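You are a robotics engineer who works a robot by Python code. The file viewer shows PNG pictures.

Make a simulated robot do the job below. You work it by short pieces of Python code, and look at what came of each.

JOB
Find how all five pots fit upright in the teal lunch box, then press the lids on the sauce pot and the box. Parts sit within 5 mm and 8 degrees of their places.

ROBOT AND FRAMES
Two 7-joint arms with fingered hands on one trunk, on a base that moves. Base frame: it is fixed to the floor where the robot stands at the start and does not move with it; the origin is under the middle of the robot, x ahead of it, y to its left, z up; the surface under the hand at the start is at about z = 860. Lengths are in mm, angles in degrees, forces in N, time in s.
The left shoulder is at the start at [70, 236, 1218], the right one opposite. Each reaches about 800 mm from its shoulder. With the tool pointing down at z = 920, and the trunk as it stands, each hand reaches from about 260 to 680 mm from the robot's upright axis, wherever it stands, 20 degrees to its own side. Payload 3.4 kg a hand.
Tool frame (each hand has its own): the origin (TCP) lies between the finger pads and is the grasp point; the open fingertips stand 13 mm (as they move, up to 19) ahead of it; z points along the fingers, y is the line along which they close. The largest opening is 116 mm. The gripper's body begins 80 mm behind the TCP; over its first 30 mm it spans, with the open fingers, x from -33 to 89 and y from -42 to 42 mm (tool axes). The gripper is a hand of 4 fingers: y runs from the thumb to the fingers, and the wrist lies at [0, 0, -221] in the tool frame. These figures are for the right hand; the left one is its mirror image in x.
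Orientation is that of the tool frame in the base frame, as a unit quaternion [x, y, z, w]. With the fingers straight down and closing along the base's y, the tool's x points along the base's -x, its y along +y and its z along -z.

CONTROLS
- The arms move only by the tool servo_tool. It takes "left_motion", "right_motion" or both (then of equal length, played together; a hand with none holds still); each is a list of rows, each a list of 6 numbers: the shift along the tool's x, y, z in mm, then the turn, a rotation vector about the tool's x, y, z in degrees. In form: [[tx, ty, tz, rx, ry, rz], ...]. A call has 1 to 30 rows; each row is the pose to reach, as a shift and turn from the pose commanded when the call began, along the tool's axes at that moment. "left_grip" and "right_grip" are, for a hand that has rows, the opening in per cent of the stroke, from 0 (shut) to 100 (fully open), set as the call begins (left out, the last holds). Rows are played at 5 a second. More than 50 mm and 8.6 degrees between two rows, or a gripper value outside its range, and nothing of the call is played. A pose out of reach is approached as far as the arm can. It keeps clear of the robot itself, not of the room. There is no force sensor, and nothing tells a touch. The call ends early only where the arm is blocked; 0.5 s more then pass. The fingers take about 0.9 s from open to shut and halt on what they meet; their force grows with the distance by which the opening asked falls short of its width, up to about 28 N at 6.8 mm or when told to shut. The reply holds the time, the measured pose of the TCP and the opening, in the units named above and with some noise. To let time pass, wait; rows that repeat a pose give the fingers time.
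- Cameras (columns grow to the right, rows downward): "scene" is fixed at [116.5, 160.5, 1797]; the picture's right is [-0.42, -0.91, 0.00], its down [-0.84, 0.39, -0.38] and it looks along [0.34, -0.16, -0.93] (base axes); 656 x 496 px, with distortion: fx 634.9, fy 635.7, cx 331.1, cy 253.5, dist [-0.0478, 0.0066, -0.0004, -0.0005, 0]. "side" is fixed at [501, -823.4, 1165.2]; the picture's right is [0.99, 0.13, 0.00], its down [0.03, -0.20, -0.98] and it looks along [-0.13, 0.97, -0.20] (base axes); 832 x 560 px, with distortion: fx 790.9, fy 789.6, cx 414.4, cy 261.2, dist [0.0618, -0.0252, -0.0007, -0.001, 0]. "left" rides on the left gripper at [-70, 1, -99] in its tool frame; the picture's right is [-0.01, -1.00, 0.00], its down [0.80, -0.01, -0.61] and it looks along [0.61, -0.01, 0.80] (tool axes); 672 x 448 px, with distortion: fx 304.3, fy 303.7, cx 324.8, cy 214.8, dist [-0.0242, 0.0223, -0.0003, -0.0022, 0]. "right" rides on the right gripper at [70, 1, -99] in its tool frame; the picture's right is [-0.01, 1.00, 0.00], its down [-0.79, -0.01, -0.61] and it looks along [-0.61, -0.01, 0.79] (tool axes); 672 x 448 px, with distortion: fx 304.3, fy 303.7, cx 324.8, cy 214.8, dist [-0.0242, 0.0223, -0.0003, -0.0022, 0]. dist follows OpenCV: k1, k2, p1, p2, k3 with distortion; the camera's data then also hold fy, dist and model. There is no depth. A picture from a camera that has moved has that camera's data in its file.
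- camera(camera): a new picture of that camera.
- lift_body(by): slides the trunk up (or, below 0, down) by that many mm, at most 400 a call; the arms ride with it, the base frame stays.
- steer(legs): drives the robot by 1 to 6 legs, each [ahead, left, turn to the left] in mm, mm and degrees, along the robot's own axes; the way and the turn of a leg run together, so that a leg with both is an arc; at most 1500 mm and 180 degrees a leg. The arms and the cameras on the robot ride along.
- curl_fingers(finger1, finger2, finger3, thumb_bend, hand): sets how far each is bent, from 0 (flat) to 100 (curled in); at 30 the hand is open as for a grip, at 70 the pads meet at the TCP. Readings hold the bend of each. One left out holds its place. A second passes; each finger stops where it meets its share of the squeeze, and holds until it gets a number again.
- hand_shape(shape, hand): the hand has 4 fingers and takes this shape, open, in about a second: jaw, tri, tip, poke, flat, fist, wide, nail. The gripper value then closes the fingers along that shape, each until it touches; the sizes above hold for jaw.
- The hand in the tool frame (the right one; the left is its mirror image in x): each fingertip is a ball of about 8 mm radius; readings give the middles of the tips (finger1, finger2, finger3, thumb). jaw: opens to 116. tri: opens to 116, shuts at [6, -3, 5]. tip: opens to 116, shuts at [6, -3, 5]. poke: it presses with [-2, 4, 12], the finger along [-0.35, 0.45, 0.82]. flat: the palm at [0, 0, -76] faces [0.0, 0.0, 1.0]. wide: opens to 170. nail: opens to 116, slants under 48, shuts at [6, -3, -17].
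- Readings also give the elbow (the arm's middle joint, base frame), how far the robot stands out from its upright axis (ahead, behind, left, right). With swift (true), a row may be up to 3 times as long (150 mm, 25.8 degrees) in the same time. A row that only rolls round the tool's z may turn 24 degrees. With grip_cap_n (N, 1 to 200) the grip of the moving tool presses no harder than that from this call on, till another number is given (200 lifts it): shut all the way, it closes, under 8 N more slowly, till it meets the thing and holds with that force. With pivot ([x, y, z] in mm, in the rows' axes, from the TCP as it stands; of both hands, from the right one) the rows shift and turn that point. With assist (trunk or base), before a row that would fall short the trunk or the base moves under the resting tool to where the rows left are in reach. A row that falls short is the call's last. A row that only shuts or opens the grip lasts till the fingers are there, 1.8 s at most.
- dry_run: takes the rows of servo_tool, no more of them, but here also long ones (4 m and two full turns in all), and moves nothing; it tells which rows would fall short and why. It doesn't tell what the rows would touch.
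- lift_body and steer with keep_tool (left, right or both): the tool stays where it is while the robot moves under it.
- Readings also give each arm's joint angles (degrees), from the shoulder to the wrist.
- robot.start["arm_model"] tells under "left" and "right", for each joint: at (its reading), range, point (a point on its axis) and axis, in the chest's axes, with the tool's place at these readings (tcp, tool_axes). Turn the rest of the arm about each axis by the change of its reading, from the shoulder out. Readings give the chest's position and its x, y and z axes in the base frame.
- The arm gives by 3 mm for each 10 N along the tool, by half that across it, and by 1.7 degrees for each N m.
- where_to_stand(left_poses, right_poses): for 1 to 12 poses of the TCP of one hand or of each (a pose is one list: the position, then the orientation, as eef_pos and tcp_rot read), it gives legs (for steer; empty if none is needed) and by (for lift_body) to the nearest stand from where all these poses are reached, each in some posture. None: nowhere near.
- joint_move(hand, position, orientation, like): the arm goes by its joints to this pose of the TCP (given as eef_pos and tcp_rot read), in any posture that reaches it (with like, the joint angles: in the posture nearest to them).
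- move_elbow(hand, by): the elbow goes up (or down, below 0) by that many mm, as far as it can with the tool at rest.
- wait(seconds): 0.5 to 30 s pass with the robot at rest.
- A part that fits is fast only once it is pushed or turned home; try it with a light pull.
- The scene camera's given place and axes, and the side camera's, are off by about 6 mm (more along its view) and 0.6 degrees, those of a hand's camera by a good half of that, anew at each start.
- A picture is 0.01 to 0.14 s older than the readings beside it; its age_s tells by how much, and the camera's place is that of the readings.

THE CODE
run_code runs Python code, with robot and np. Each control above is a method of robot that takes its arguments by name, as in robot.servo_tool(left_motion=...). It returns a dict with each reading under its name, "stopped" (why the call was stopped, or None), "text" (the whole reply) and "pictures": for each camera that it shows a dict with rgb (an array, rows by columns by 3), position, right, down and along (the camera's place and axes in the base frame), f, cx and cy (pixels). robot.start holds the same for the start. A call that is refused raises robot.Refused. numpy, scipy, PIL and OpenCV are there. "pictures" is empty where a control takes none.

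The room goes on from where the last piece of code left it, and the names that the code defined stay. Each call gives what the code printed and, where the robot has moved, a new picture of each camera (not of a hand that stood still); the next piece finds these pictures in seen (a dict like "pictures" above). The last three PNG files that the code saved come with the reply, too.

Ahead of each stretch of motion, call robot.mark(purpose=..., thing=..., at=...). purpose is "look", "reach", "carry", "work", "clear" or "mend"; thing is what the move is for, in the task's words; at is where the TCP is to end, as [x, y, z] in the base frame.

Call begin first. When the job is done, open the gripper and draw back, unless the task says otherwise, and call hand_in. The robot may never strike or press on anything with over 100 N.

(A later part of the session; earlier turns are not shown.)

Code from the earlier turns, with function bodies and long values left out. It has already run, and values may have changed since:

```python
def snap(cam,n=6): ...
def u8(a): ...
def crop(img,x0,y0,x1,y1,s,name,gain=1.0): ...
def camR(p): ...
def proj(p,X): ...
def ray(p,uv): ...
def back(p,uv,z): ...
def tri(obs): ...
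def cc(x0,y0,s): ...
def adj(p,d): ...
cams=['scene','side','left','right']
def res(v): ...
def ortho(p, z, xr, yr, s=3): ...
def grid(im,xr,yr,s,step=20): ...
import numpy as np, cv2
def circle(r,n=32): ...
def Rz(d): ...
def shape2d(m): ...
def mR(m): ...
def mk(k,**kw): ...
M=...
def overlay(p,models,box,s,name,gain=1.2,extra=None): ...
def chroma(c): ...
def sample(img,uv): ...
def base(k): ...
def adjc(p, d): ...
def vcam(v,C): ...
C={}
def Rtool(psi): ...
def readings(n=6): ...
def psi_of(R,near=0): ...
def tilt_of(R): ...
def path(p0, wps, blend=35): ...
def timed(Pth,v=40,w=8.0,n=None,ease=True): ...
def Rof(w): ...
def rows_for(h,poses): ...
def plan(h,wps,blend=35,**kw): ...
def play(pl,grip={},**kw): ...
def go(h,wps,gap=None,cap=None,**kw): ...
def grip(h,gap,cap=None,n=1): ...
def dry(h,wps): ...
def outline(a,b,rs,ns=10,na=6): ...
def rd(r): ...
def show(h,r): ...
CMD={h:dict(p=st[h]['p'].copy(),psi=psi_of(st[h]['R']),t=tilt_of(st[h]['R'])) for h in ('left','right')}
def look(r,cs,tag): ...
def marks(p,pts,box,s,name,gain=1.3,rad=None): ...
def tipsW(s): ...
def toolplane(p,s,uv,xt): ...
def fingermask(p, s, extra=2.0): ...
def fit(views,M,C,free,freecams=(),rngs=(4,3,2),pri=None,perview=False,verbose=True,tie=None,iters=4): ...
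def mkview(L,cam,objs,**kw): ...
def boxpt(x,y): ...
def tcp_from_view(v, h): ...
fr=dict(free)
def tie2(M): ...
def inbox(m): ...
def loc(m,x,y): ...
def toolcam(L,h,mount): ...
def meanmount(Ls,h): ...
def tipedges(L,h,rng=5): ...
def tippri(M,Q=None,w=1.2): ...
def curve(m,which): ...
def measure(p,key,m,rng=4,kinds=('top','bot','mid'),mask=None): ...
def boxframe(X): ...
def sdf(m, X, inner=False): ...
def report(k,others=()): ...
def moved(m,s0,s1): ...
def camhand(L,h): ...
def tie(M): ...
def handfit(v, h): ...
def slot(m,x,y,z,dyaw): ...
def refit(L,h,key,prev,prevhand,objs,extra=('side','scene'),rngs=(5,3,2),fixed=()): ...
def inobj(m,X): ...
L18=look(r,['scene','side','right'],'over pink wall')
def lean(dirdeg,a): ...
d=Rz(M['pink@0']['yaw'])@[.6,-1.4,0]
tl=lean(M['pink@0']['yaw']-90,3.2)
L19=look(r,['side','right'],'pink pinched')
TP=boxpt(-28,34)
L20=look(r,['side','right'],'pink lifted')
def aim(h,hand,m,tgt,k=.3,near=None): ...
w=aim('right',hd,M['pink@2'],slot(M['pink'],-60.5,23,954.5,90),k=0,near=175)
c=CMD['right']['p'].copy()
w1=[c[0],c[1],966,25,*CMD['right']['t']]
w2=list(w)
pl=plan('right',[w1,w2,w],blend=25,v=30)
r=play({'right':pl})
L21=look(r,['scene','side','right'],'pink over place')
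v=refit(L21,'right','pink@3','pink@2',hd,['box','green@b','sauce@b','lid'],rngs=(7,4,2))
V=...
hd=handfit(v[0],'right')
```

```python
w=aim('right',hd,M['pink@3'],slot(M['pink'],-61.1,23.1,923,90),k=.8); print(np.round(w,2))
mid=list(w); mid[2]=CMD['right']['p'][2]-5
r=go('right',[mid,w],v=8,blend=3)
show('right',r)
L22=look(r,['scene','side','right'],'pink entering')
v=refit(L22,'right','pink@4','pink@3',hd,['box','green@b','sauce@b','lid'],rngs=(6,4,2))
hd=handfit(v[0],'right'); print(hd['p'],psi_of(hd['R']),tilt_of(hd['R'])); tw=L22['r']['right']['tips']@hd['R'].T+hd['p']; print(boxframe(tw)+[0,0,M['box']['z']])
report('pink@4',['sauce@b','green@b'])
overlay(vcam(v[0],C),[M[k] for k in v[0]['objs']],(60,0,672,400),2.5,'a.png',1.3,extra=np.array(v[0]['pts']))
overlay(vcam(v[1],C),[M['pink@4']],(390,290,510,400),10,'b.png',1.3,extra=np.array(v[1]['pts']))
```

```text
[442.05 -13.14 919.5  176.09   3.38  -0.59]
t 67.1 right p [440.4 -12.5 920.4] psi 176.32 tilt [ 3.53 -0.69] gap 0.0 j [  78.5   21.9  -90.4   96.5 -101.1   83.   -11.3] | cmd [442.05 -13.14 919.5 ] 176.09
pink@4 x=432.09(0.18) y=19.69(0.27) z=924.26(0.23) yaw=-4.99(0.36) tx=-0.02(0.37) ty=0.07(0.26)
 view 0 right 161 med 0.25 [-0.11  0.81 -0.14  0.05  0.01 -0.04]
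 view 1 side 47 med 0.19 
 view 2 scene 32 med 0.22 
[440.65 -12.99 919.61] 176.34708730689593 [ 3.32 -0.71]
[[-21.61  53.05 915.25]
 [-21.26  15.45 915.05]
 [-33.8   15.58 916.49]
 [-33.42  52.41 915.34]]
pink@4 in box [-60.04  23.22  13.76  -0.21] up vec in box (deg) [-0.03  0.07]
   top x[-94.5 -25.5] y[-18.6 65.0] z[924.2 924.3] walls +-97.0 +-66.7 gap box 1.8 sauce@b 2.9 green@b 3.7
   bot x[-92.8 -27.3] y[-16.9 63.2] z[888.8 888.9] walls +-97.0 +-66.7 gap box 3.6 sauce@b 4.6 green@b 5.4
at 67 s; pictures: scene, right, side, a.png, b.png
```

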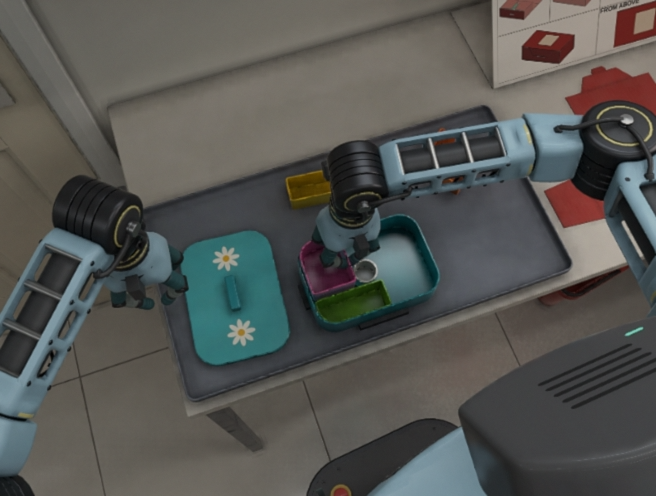

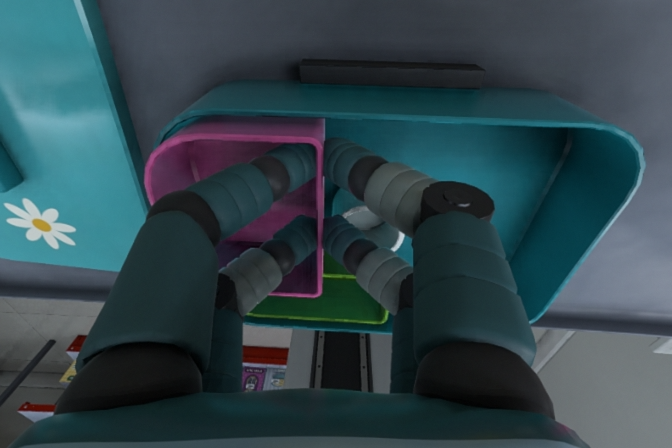

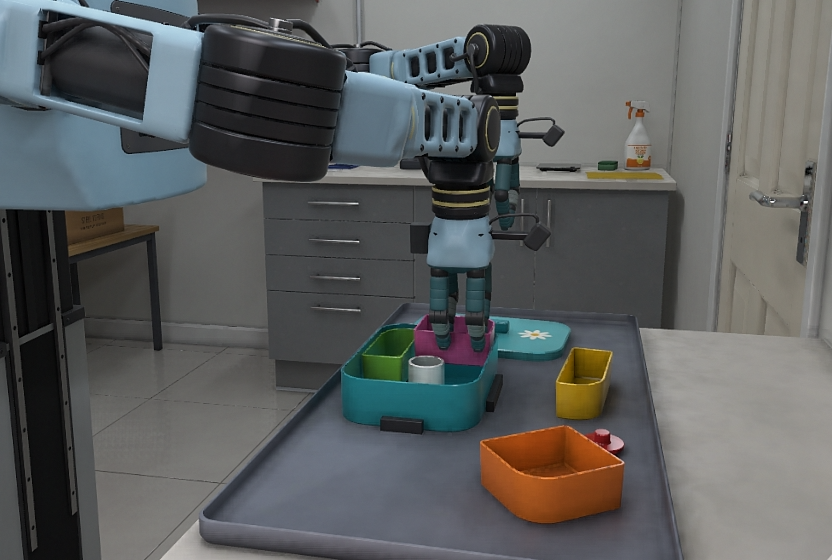

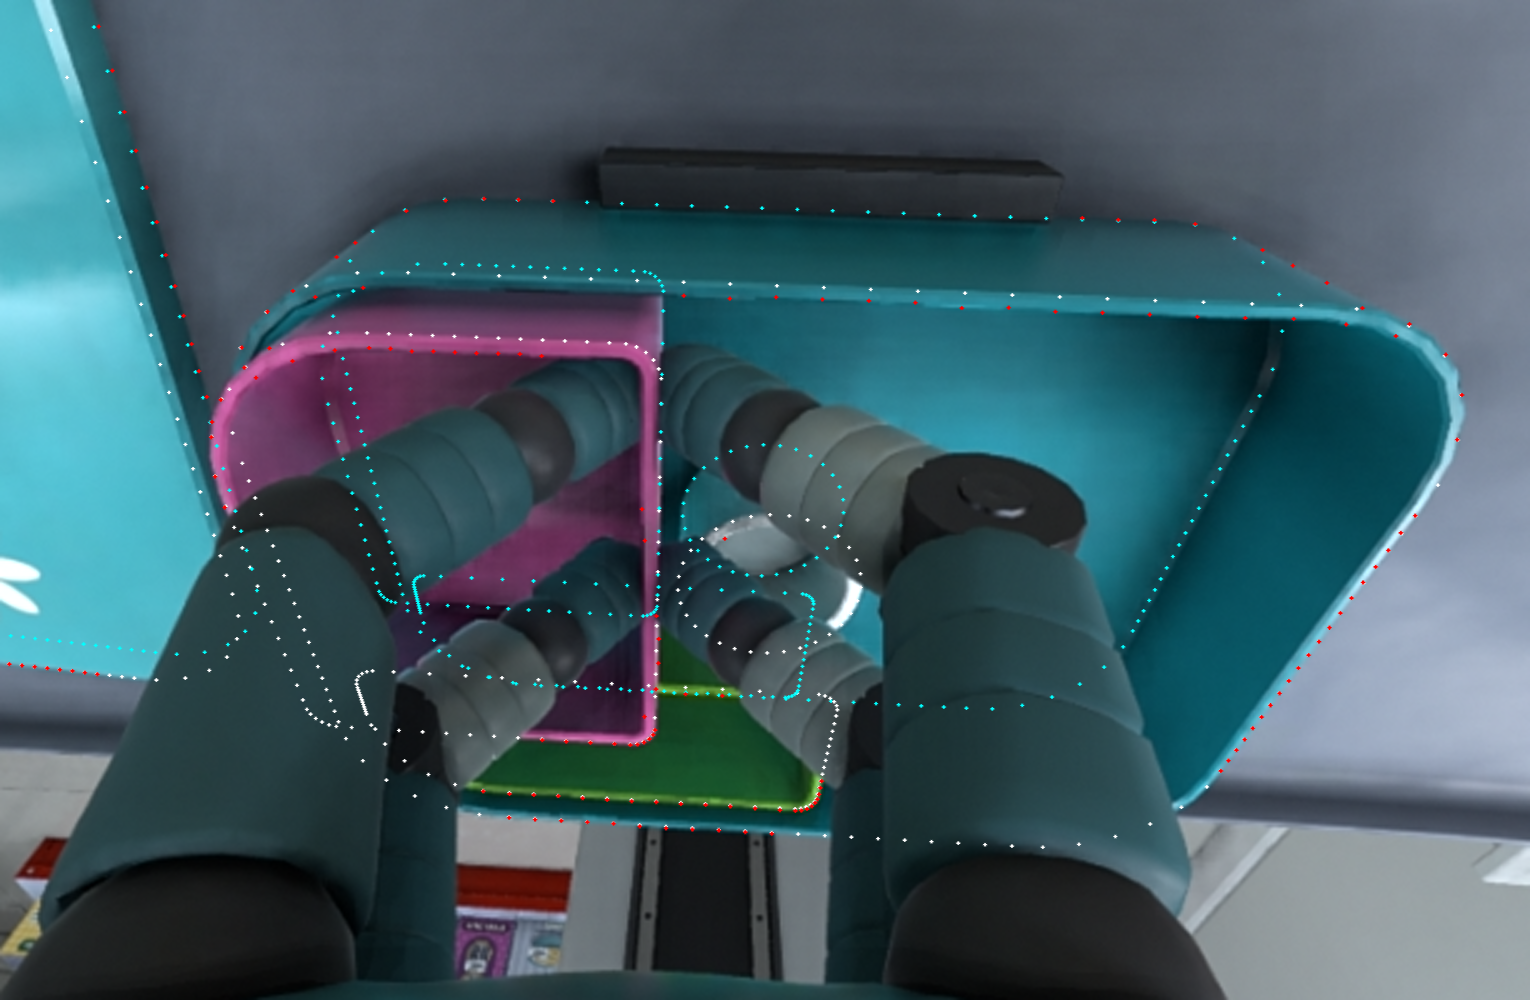

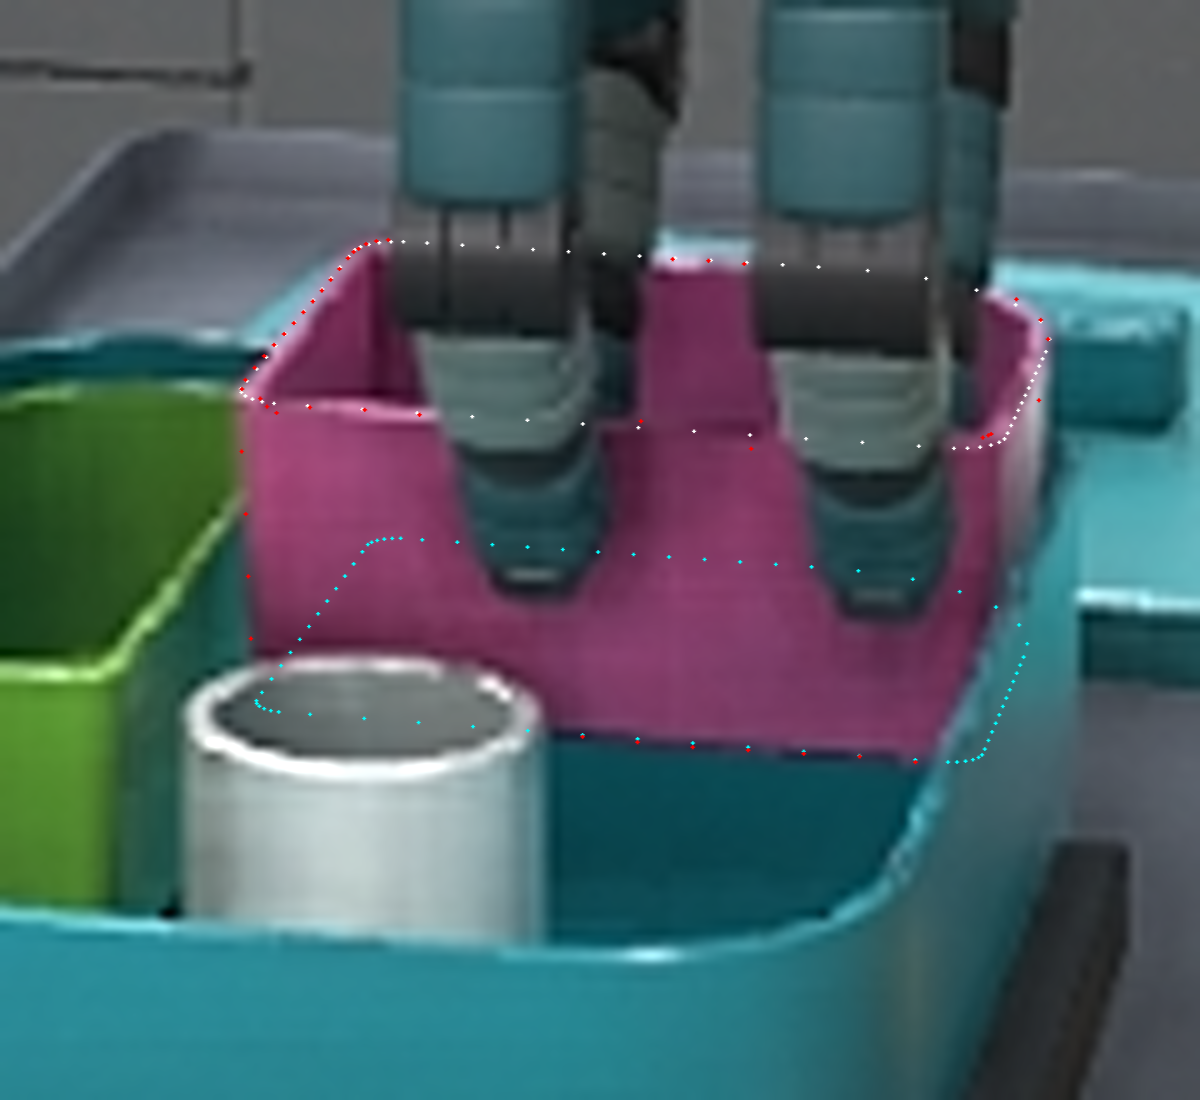

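```python
w=aim('right',hd,M['pink@4'],slot(M['pink'],-61.5,23.5,916,90),k=.9); w[3:]=[CMD['right']['psi']+.1,*CMD['right']['t']]; print(np.round(w,2))
r=go('right',[w],v=5)
show('right',r)
robot.mark(purpose='clear',thing='pink pot',at=[w[0],w[1],950])
r=grip('right',6)
show('right',r)
L23=look(r,['scene','side','right'],'pink released')
M['pink@b']=slot(M['pink'],-61.3,23.5,905.4,90)
v=[mkview(L23,'right',['pink@b','box','green@b','lid']),mkview(L23,'side',['pink@b','sauce@b']),mkview(L23,'scene',['pink@b','sauce@b'])]
M['sauce@b0']=dict(M['sauce@b'])
G,_=fit(v,M,C,{'pink@b':['x','y','z','yaw'],'sauce@b':['x','y']},perview=True,rngs=(6,4,2))
report('pink@b',['sauce@b','green@b']); print(inbox(M['sauce@b']))
overlay(vcam(v[0],C),[M[k] for k in v[0]['objs']],(60,0,672,400),2.5,'a.png',1.3,extra=np.array(v[0]['pts']))
overlay(vcam(v[1],C),[M['pink@b'],M['sauce@b']],(390,290,510,400),10,'b.png',1.3,extra=np.array(v[1]['pts']))
```

```text
[442.44 -11.66 911.25 176.19   3.38  -0.59]
t 68.5 right p [441.3  -9.  911.2] psi 176.32 tilt [ 3.53 -0.69] gap 0.0 j [  77.7   21.3  -91.    95.6 -101.9   82.1  -11.5] | cmd [442.44 -11.66 911.25] 176.19
t 69.3 right p [441.4  -8.6 911.1] psi 176.32 tilt [ 3.53 -0.69] gap 4.4 j [  77.7   21.3  -91.    95.5 -101.9   82.1  -11.5] | cmd [442.44 -11.66 911.25] 176.19
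pink@b x=433.07(0.45) y=20.74(0.41) z=908.27(0.42) yaw=-4.80(0.72)
sauce@b x=404.64(0.33) y=-35.54(0.46)
 view 0 right 126 med 0.23 [ 0.53  0.31 -0.16  0.14  0.09  0.1 ]
 view 1 side 37 med 0.28 
 view 2 scene 35 med 0.18 
pink@b in box [-61.17  24.11  -2.22  -0.01] up vec in box (deg) [0. 0.]
   top x[-95.6 -26.8] y[-17.6 65.9] z[908.3 908.3] walls +-97.0 +-66.7 gap box 0.5 sauce@b 5.2 green@b 4.7
   bot x[-93.8 -28.5] y[-15.9 64.1] z[872.8 872.8] walls +-97.0 +-66.7 gap box 2.3 sauce@b 7.0 green@b 6.4
[ -2.72   0.47 -12.82   4.79]
at 69 s; pictures: scene, right, side, a.png, b.png
```

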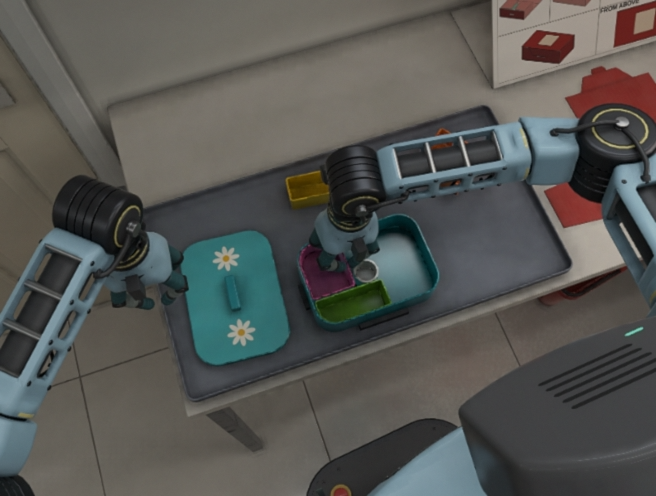

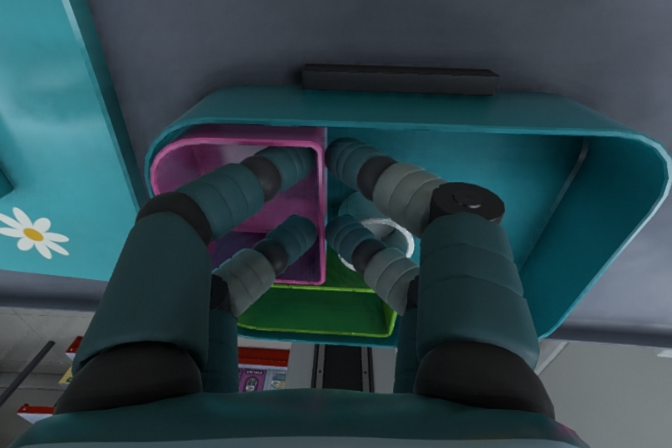

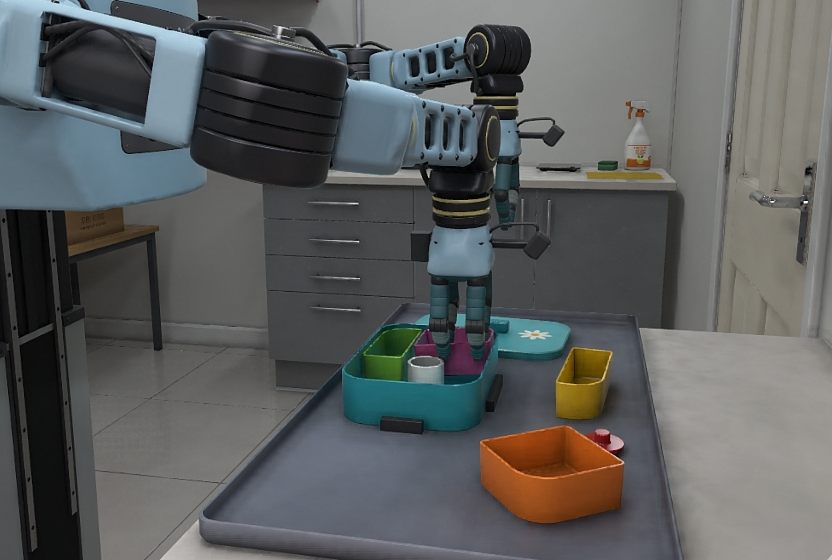

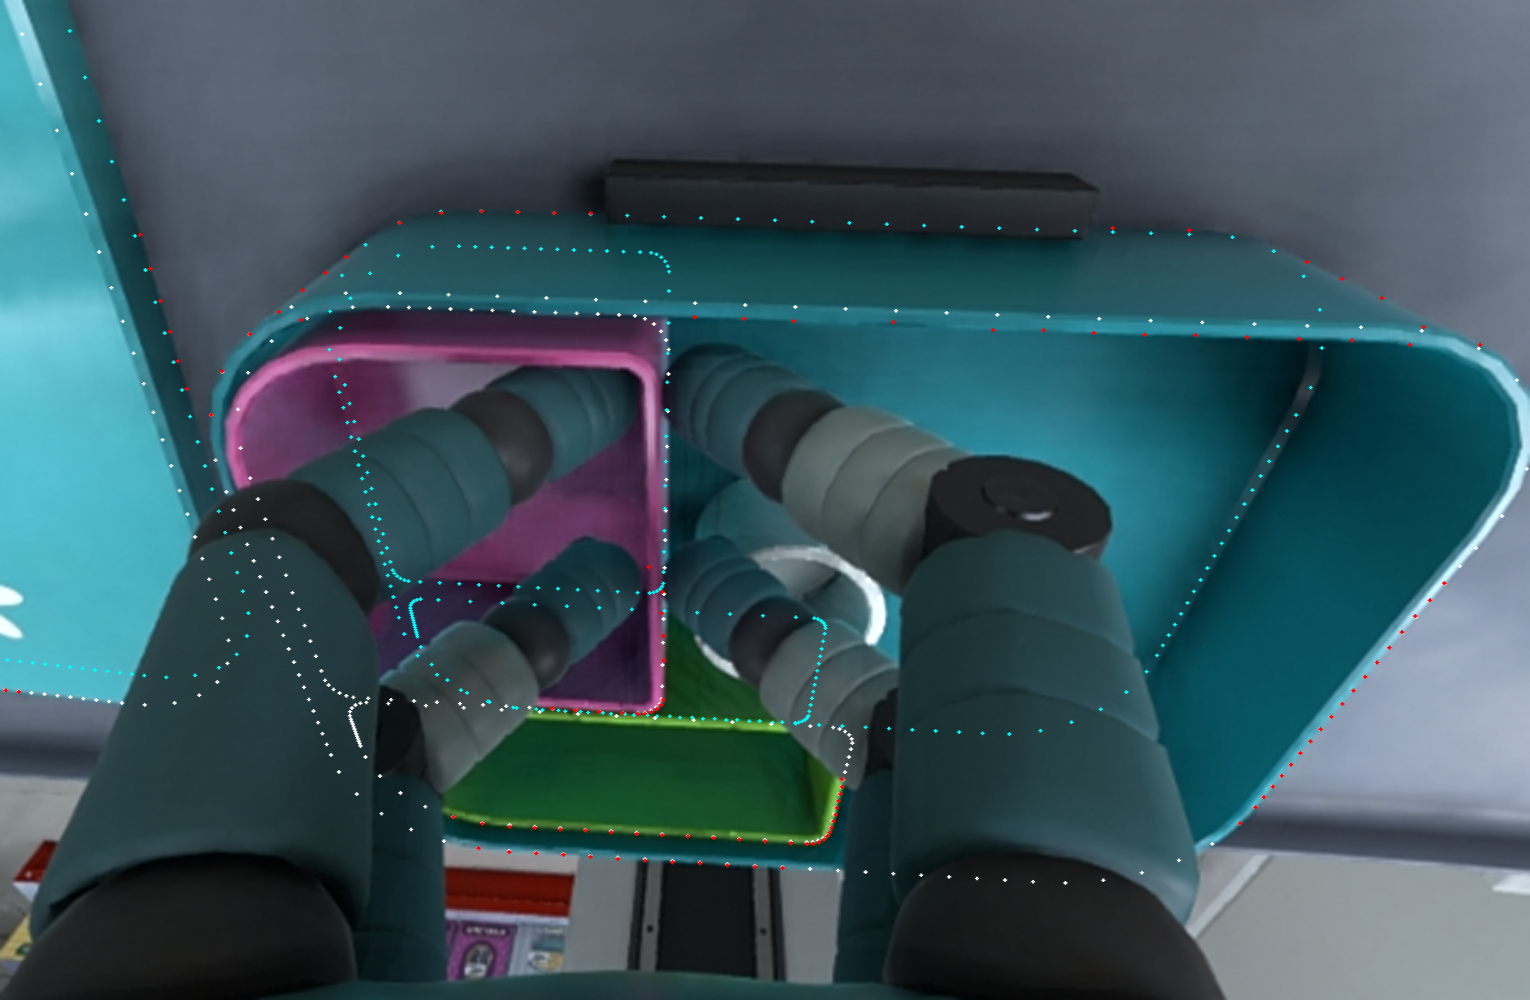

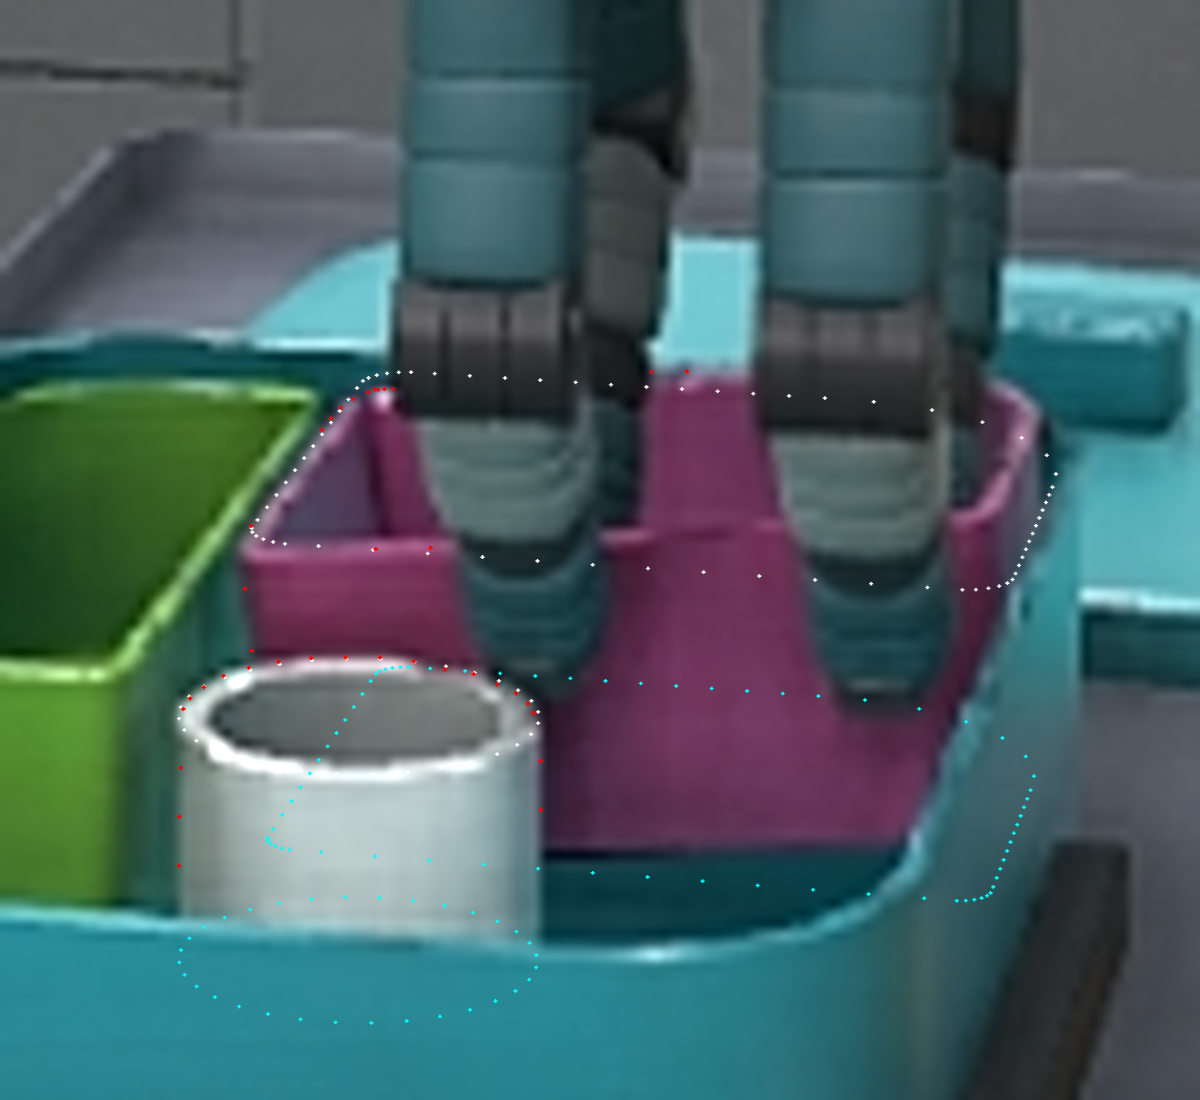

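```python
M['pink@5']=dict(M['pink@b'],z=910.5,tx=0.,ty=-5.5,x=M['pink@b']['x']-1)
v=[mkview(L23,'right',['pink@5','box','green@b','lid']),mkview(L23,'side',['pink@5']),mkview(L23,'scene',['pink@5'])]
G,_=fit(v,M,C,{'pink@5':['x','y','z','yaw','tx','ty']},perview=True,rngs=(6,4,2))
hd=handfit(v[0],'right'); print(hd['p'],psi_of(hd['R']),tilt_of(hd['R'])); tw=L23['r']['right']['tips']@hd['R'].T+hd['p']; print(L23['r']['right']['tips']); print(boxframe(tw)+[0,0,M['box']['z']]); print(inobj(M['pink@5'],tw))
report('pink@5',['sauce@b','green@b'])
overlay(vcam(v[0],C),[M['pink@5']],(130,100,430,330),5,'a.png',1.3,extra=np.array(v[0]['pts']))
overlay(vcam(v[1],C),[M['pink@5']],(390,290,510,400),10,'b.png',1.3,extra=np.array(v[1]['pts']))
```

```text
pink@5 x=431.37(0.28) y=21.33(0.31) z=910.33(0.34) yaw=-4.11(0.51) tx=-1.59(0.44) ty=-5.12(0.32)
 view 0 right 129 med 0.18 [ 0.52  0.32 -0.17  0.15  0.1   0.1 ]
 view 1 side 26 med 0.23 
 view 2 scene 26 med 0.31 
[440.62 -11.06 910.62] 176.25293074518748 [ 3.34 -0.87]
[[ 19.1  11.4   4.1]
 [-19.   10.3   3.9]
 [-19.5  -8.7   4. ]
 [ 18.8  -8.7   3.9]]
[[-19.32  53.63 906.06]
 [-19.71  15.52 905.9 ]
 [-38.67  14.66 906.92]
 [-39.36  52.95 907.45]]
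[[ 30.21 -42.53  -7.95]
 [ -7.75 -41.72  -4.64]
 [ -8.27 -22.77  -3.16]
 [ 29.91 -22.51  -6.11]]
pink@5 in box [-61.61  22.36  -0.16   0.68] up vec in box (deg) [-1.15 -5.22]
   top x[-96.1 -26.8] y[-19.5 64.2] z[905.9 914.8] walls +-97.0 +-66.7 gap box 0.8 sauce@b 5.2 green@b 2.9
   bot x[-93.7 -27.9] y[-14.5 65.7] z[870.8 879.3] walls +-97.0 +-66.7 gap box 1.0 sauce@b 6.3 green@b 7.9
at 69 s; pictures: a.png, b.png
```

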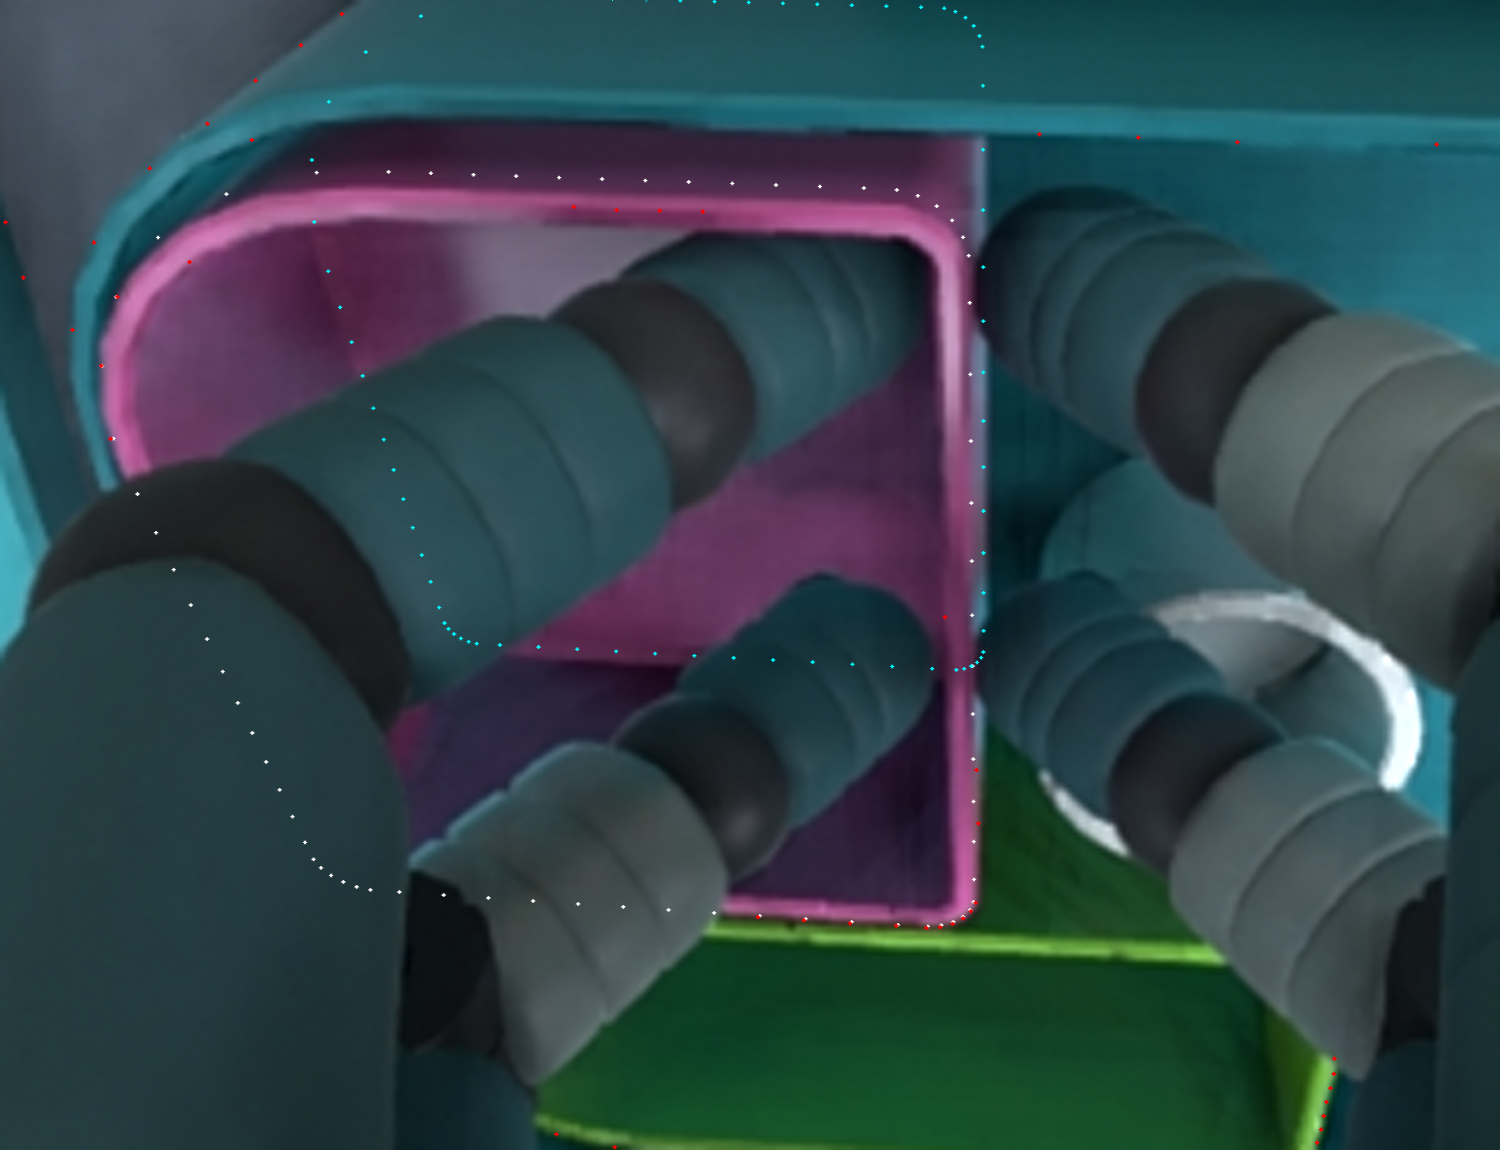

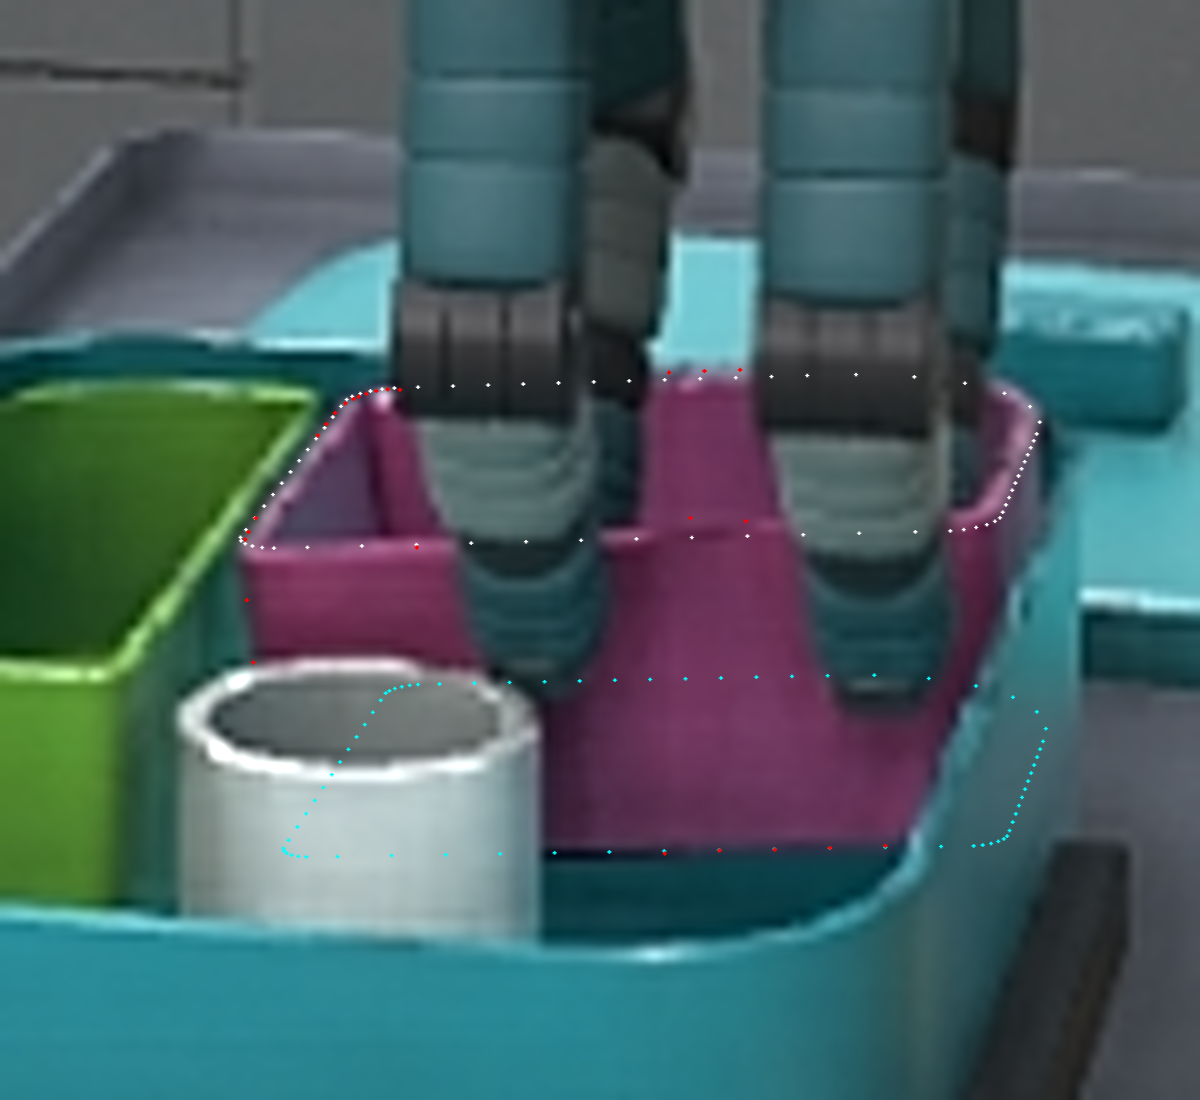

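```python
c=CMD['right']['p'].copy(); d=Rz(M['box']['yaw'])@[.5,-3.2,0]; ps=CMD['right']['psi']; tl=CMD['right']['t']
pl=np.array([[c[0]+d[0]*a,c[1]+d[1]*a,c[2]+z,ps,*tl] for a,z in [(.7,1.2),(1,2),(1,4),(1,12),(1,24),(1,32)]])
r=play({'right':pl})
show('right',r)
L24=look(r,['scene','side','right'],'pink settled')
M['pink@b']=slot(M['pink'],-61.3,23.0,905.4,90)
v=[mkview(L24,'right',['pink@b','box','green@b','lid','sauce@b']),mkview(L24,'side',['pink@b','sauce@b','green@b','box']),mkview(L24,'scene',['pink@b','sauce@b','green@b','box'])]
M['box0']=dict(M['box'])
G,_=fit(v,M,C,{'pink@b':['x','y','z','yaw','tx','ty'],'sauce@b':['x','y'],'green@b':['x','y','yaw'],'box':['x','y','yaw']},perview=True,rngs=(5,3,2))
report('pink@b',['sauce@b','green@b']); report('green@b',['sauce@b']); print(inbox(M['sauce@b']))
overlay(vcam(v[0],C),[M[k] for k in v[0]['objs']],(100,40,640,340),2.8,'a.png',1.3,extra=np.array(v[0]['pts']))
overlay(vcam(v[1],C),[M['pink@b'],M['sauce@b'],M['green@b'],M['box']],(335,300,510,440),8,'b.png',1.3,extra=np.array(v[1]['pts']))
```

```text
t 71.0 right p [438.1 -10.9 942.8] psi 176.32 tilt [ 3.53 -0.69] gap 6.2 j [ 80.4  22.2 -88.7  98.1 -99.2  85.3 -10.5] | cmd [439.21 -11.89 943.25] 176.19
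pink@b x=431.75(0.18) y=21.68(0.21) z=905.53(0.20) yaw=-4.54(0.28) tx=0.16(0.30) ty=0.32(0.30)
sauce@b x=404.00(0.26) y=-35.84(0.26)
green@b x=363.82(0.19) y=5.85(0.19) yaw=85.44(0.31)
box x=404.53(0.15) y=-37.54(0.17) yaw=-94.42(0.11)
 view 0 right 192 med 0.23 [-0.69 -0.14 -0.38  0.07 -0.03  0.01]
 view 1 side 207 med 0.26 
 view 2 scene 183 med 0.22 
pink@b in box [-61.14  22.57  -4.97  -0.12] up vec in box (deg) [0.14 0.33]
   top x[-95.6 -26.7] y[-19.2 64.3] z[905.2 905.8] walls +-97.0 +-66.7 gap box 1.4 sauce@b 6.2 green@b 3.0
   bot x[-93.9 -28.5] y[-17.7 62.4] z[869.8 870.4] walls +-97.0 +-66.7 gap box 3.1 sauce@b 8.0 green@b 4.6
green@b in box [-40.13 -43.94  -5.13  -0.14] up vec in box (deg) [0. 0.]
   top x[-94.6 14.4] y[-65.8 -22.1] z[905.4 905.4] walls +-97.0 +-66.7 gap box 1.0 sauce@b 2.7
   bot x[-92.8 12.6] y[-64.0 -23.9] z[869.9 869.9] walls +-97.0 +-66.7 gap box 2.7 sauce@b 4.5
[ -1.66  -0.66 -12.82   4.42]
at 71 s; pictures: scene, right, side, a.png, b.png
```

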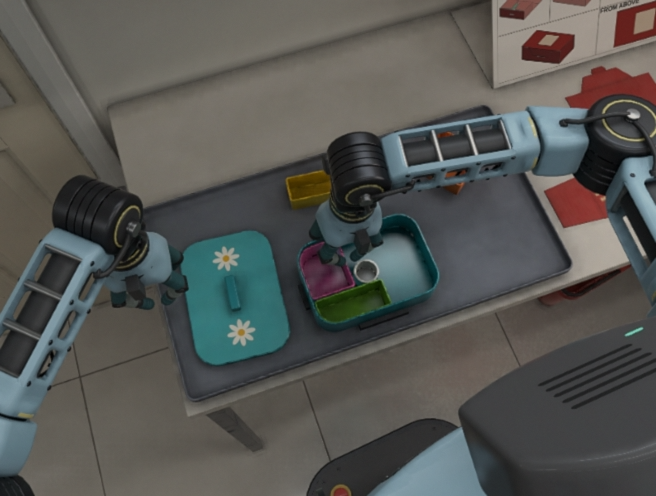

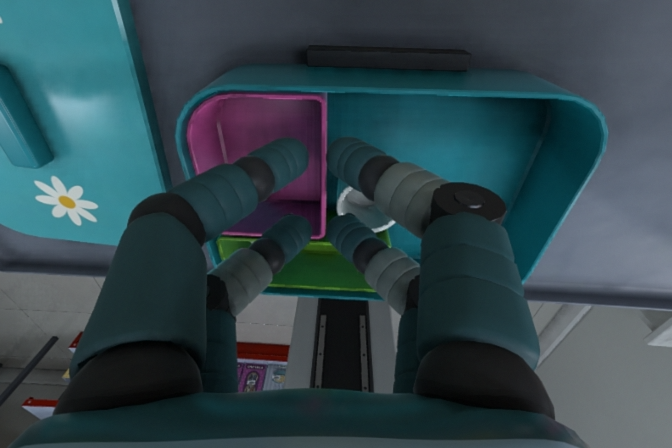

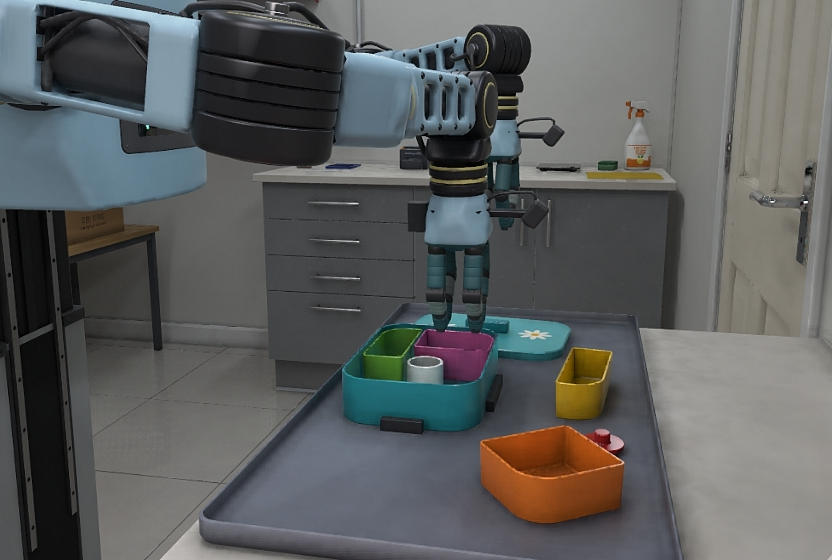

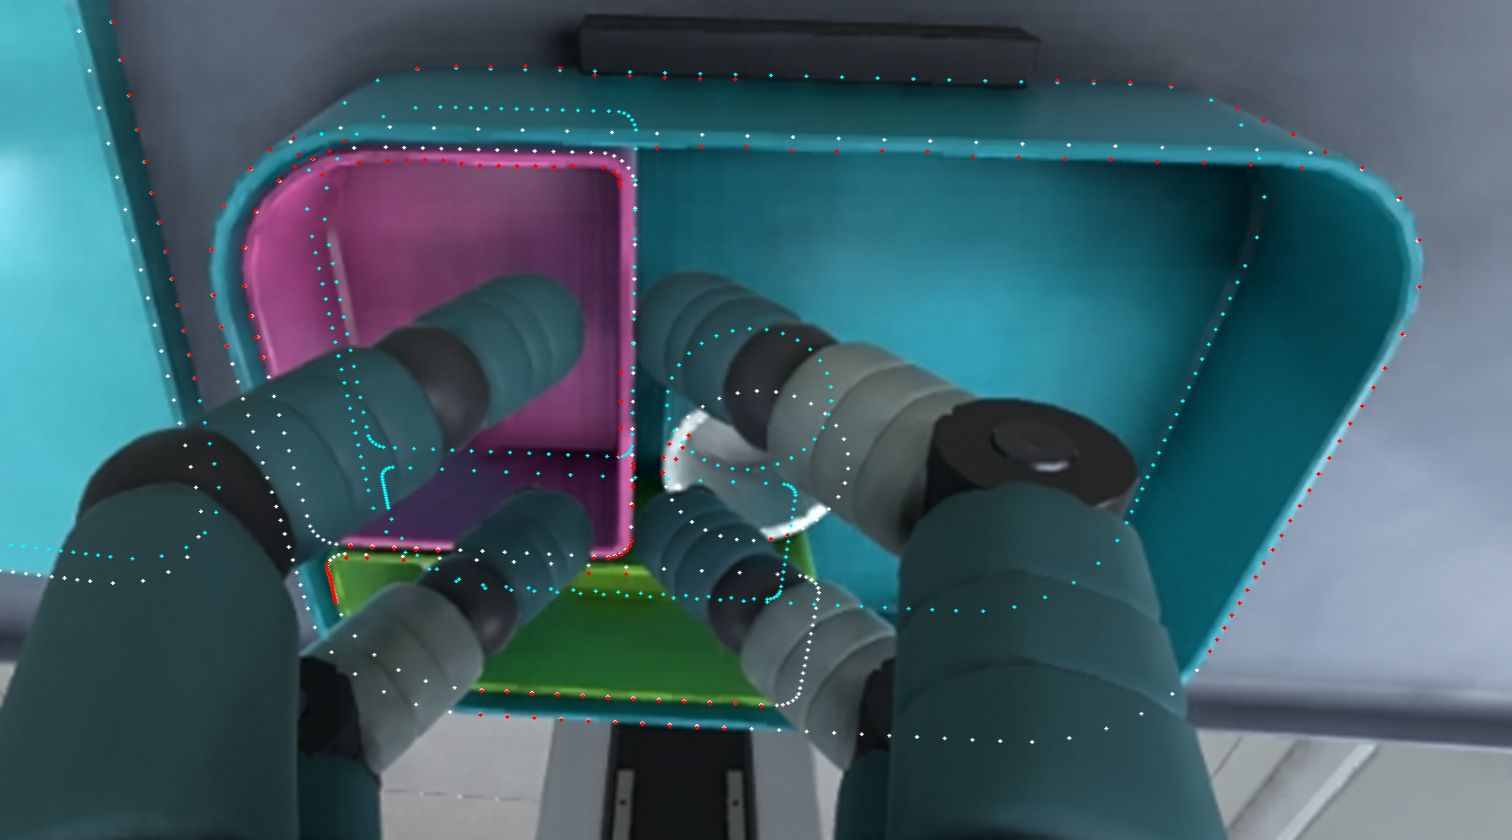

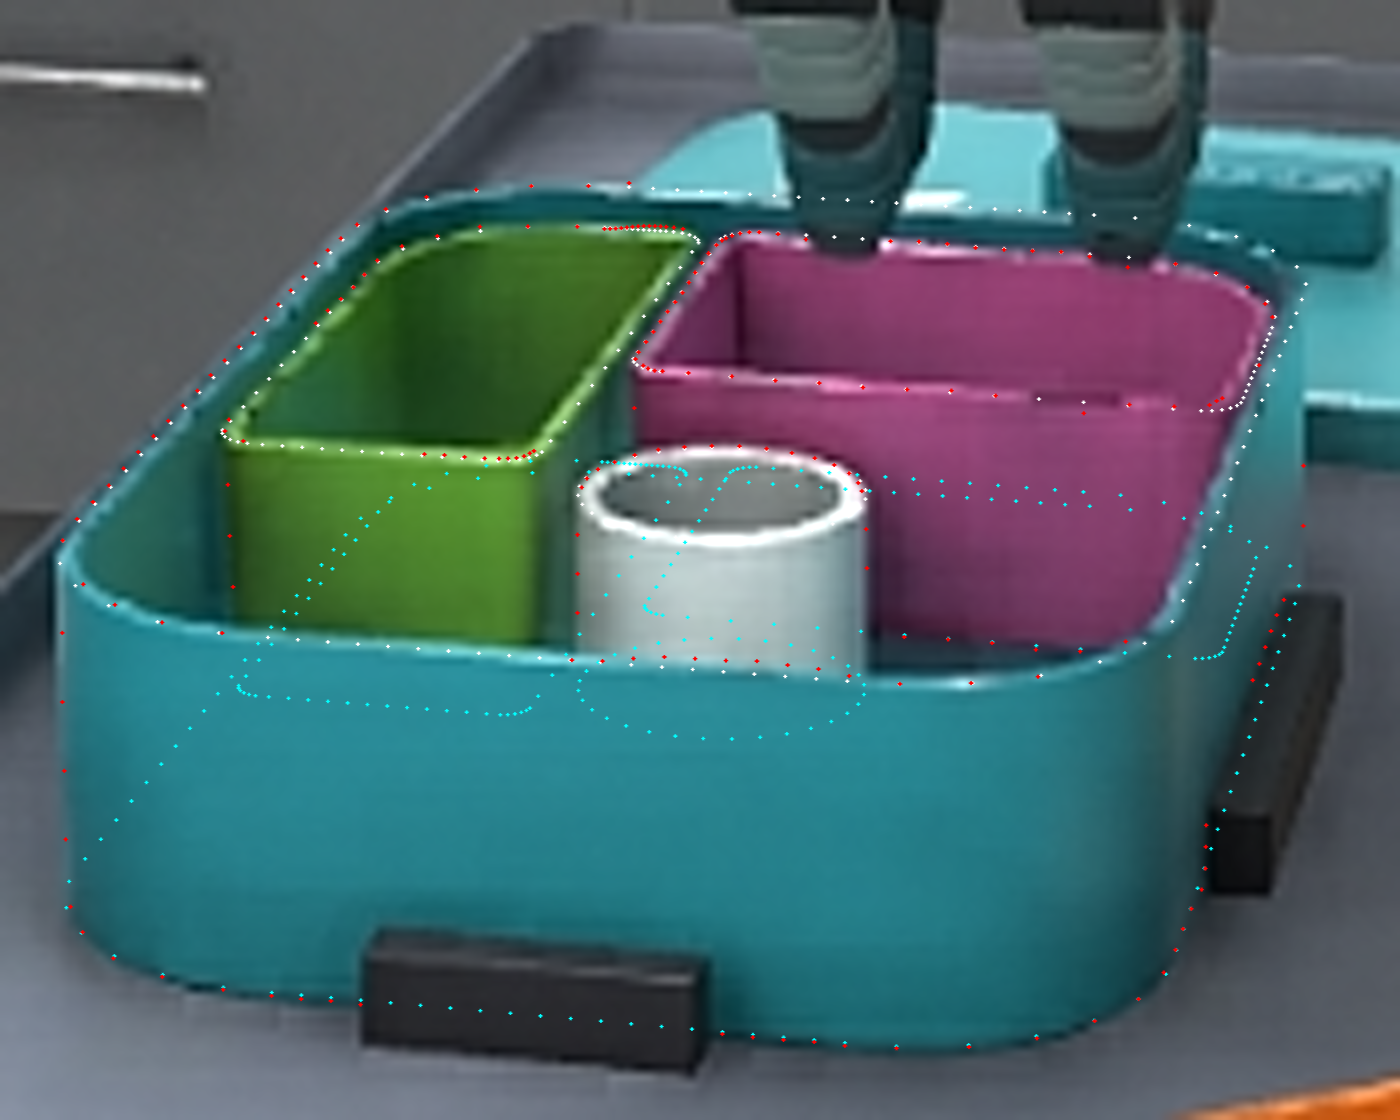

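```python
M['pink@b'].update(tx=0.,ty=0.,z=905.4)
og=loc(M['orange'],-40.3,0); tl=lean(M['orange']['yaw']+180,3.0); print(og,tl)
robot.mark(purpose='reach',thing='orange pot',at=[*og,892])
c=CMD['right']['p'].copy()
r=go('right',[[og[0]-10,og[1]+20,958,126,*tl],[og[0],og[1],922,120.9,*tl]],gap=12,blend=40,v=36)
show('right',r)
L25=look(r,['scene','side','right'],'over orange')
M['box1']=dict(M['box'])
v=[mkview(L25,'right',['orange','box','yellow','cap','pink@b','green@b','sauce@b']),mkview(L25,'side',['pink@b','sauce@b','green@b','box']),mkview(L25,'scene',['pink@b','sauce@b','green@b','box']),mkview(L24,'right',['pink@b','box','green@b','lid','sauce@b'])]
G,_=fit(v,M,C,{'pink@b':['x','y','yaw'],'sauce@b':['x','y'],'green@b':['x','y','yaw'],'box':['x','y','yaw']},perview=True,rngs=(6,3,2))
report('pink@b',['sauce@b','green@b']); report('green@b',['sauce@b']); print(inbox(M['sauce@b']))
hd=handfit(v[0],'right'); print(hd['p'],psi_of(hd['R']),tilt_of(hd['R'])); print(inobj(M['orange'],L25['r']['right']['tips']@hd['R'].T+hd['p']))
overlay(vcam(v[0],C),[M[k] for k in v[0]['objs']],(60,0,672,400),2.5,'a.png',1.3,extra=np.array(v[0]['pts']))
overlay(vcam(v[2],C),[M[k] for k in v[2]['objs']],(290,205,450,340),9,'b.png',1.4,extra=np.array(v[2]['pts']))
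```

```text
[ 561.77 -228.17] [np.float64(-1.5406114043490877), np.float64(2.5742021095457)]
t 74.1 right p [ 562.7 -226.8  921. ] psi 120.86 tilt [-1.46  2.54] gap 12.2 j [ 79.4  35.5 -86.6  70.4 -97.1  87.4   4.2] | cmd [ 561.77 -228.17  922.  ] 120.90
pink@b x=431.66(0.15) y=21.86(0.17) yaw=-4.48(0.28)
sauce@b x=404.01(0.24) y=-35.78(0.26)
green@b x=363.80(0.19) y=6.01(0.19) yaw=85.27(0.32)
box x=404.52(0.13) y=-37.43(0.16) yaw=-94.45(0.11)
 view 0 right 146 med 0.45 [-0.87 -0.01  0.63 -0.01 -0.09  0.04]
 view 1 side 212 med 0.19 
 view 2 scene 222 med 0.22 
 view 3 right 191 med 0.24 [-0.84 -0.1  -0.35  0.07 -0.03  0.02]
pink@b in box [-61.21  22.46  -5.09  -0.02] up vec in box (deg) [0. 0.]
   top x[-95.6 -26.8] y[-19.3 64.2] z[905.4 905.4] walls +-97.0 +-66.7 gap box 1.4 sauce@b 6.3 green@b 2.8
   bot x[-93.8 -28.6] y[-17.5 62.4] z[869.9 869.9] walls +-97.0 +-66.7 gap box 3.1 sauce@b 8.0 green@b 4.5
green@b in box [-40.14 -43.96  -5.13  -0.27] up vec in box (deg) [0. 0.]
   top x[-94.6 14.4] y[-65.9 -22.0] z[905.4 905.4] walls +-97.0 +-66.7 gap box 0.9 sauce@b 2.9
   bot x[-92.8 12.6] y[-64.1 -23.8] z[869.9 869.9] walls +-97.0 +-66.7 gap box 2.6 sauce@b 4.6
[ -1.6   -0.64 -12.82   4.45]
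[ 562.74 -227.47  920.66] 120.74102702508414 [-1.62  2.58]
[[-27.92  18.56  15.31]
 [-27.76 -18.94  14.08]
 [-55.27 -19.26  13.61]
 [-55.89  19.34  14.13]]
at 74 s; pictures: scene, right, side, a.png, b.png
```

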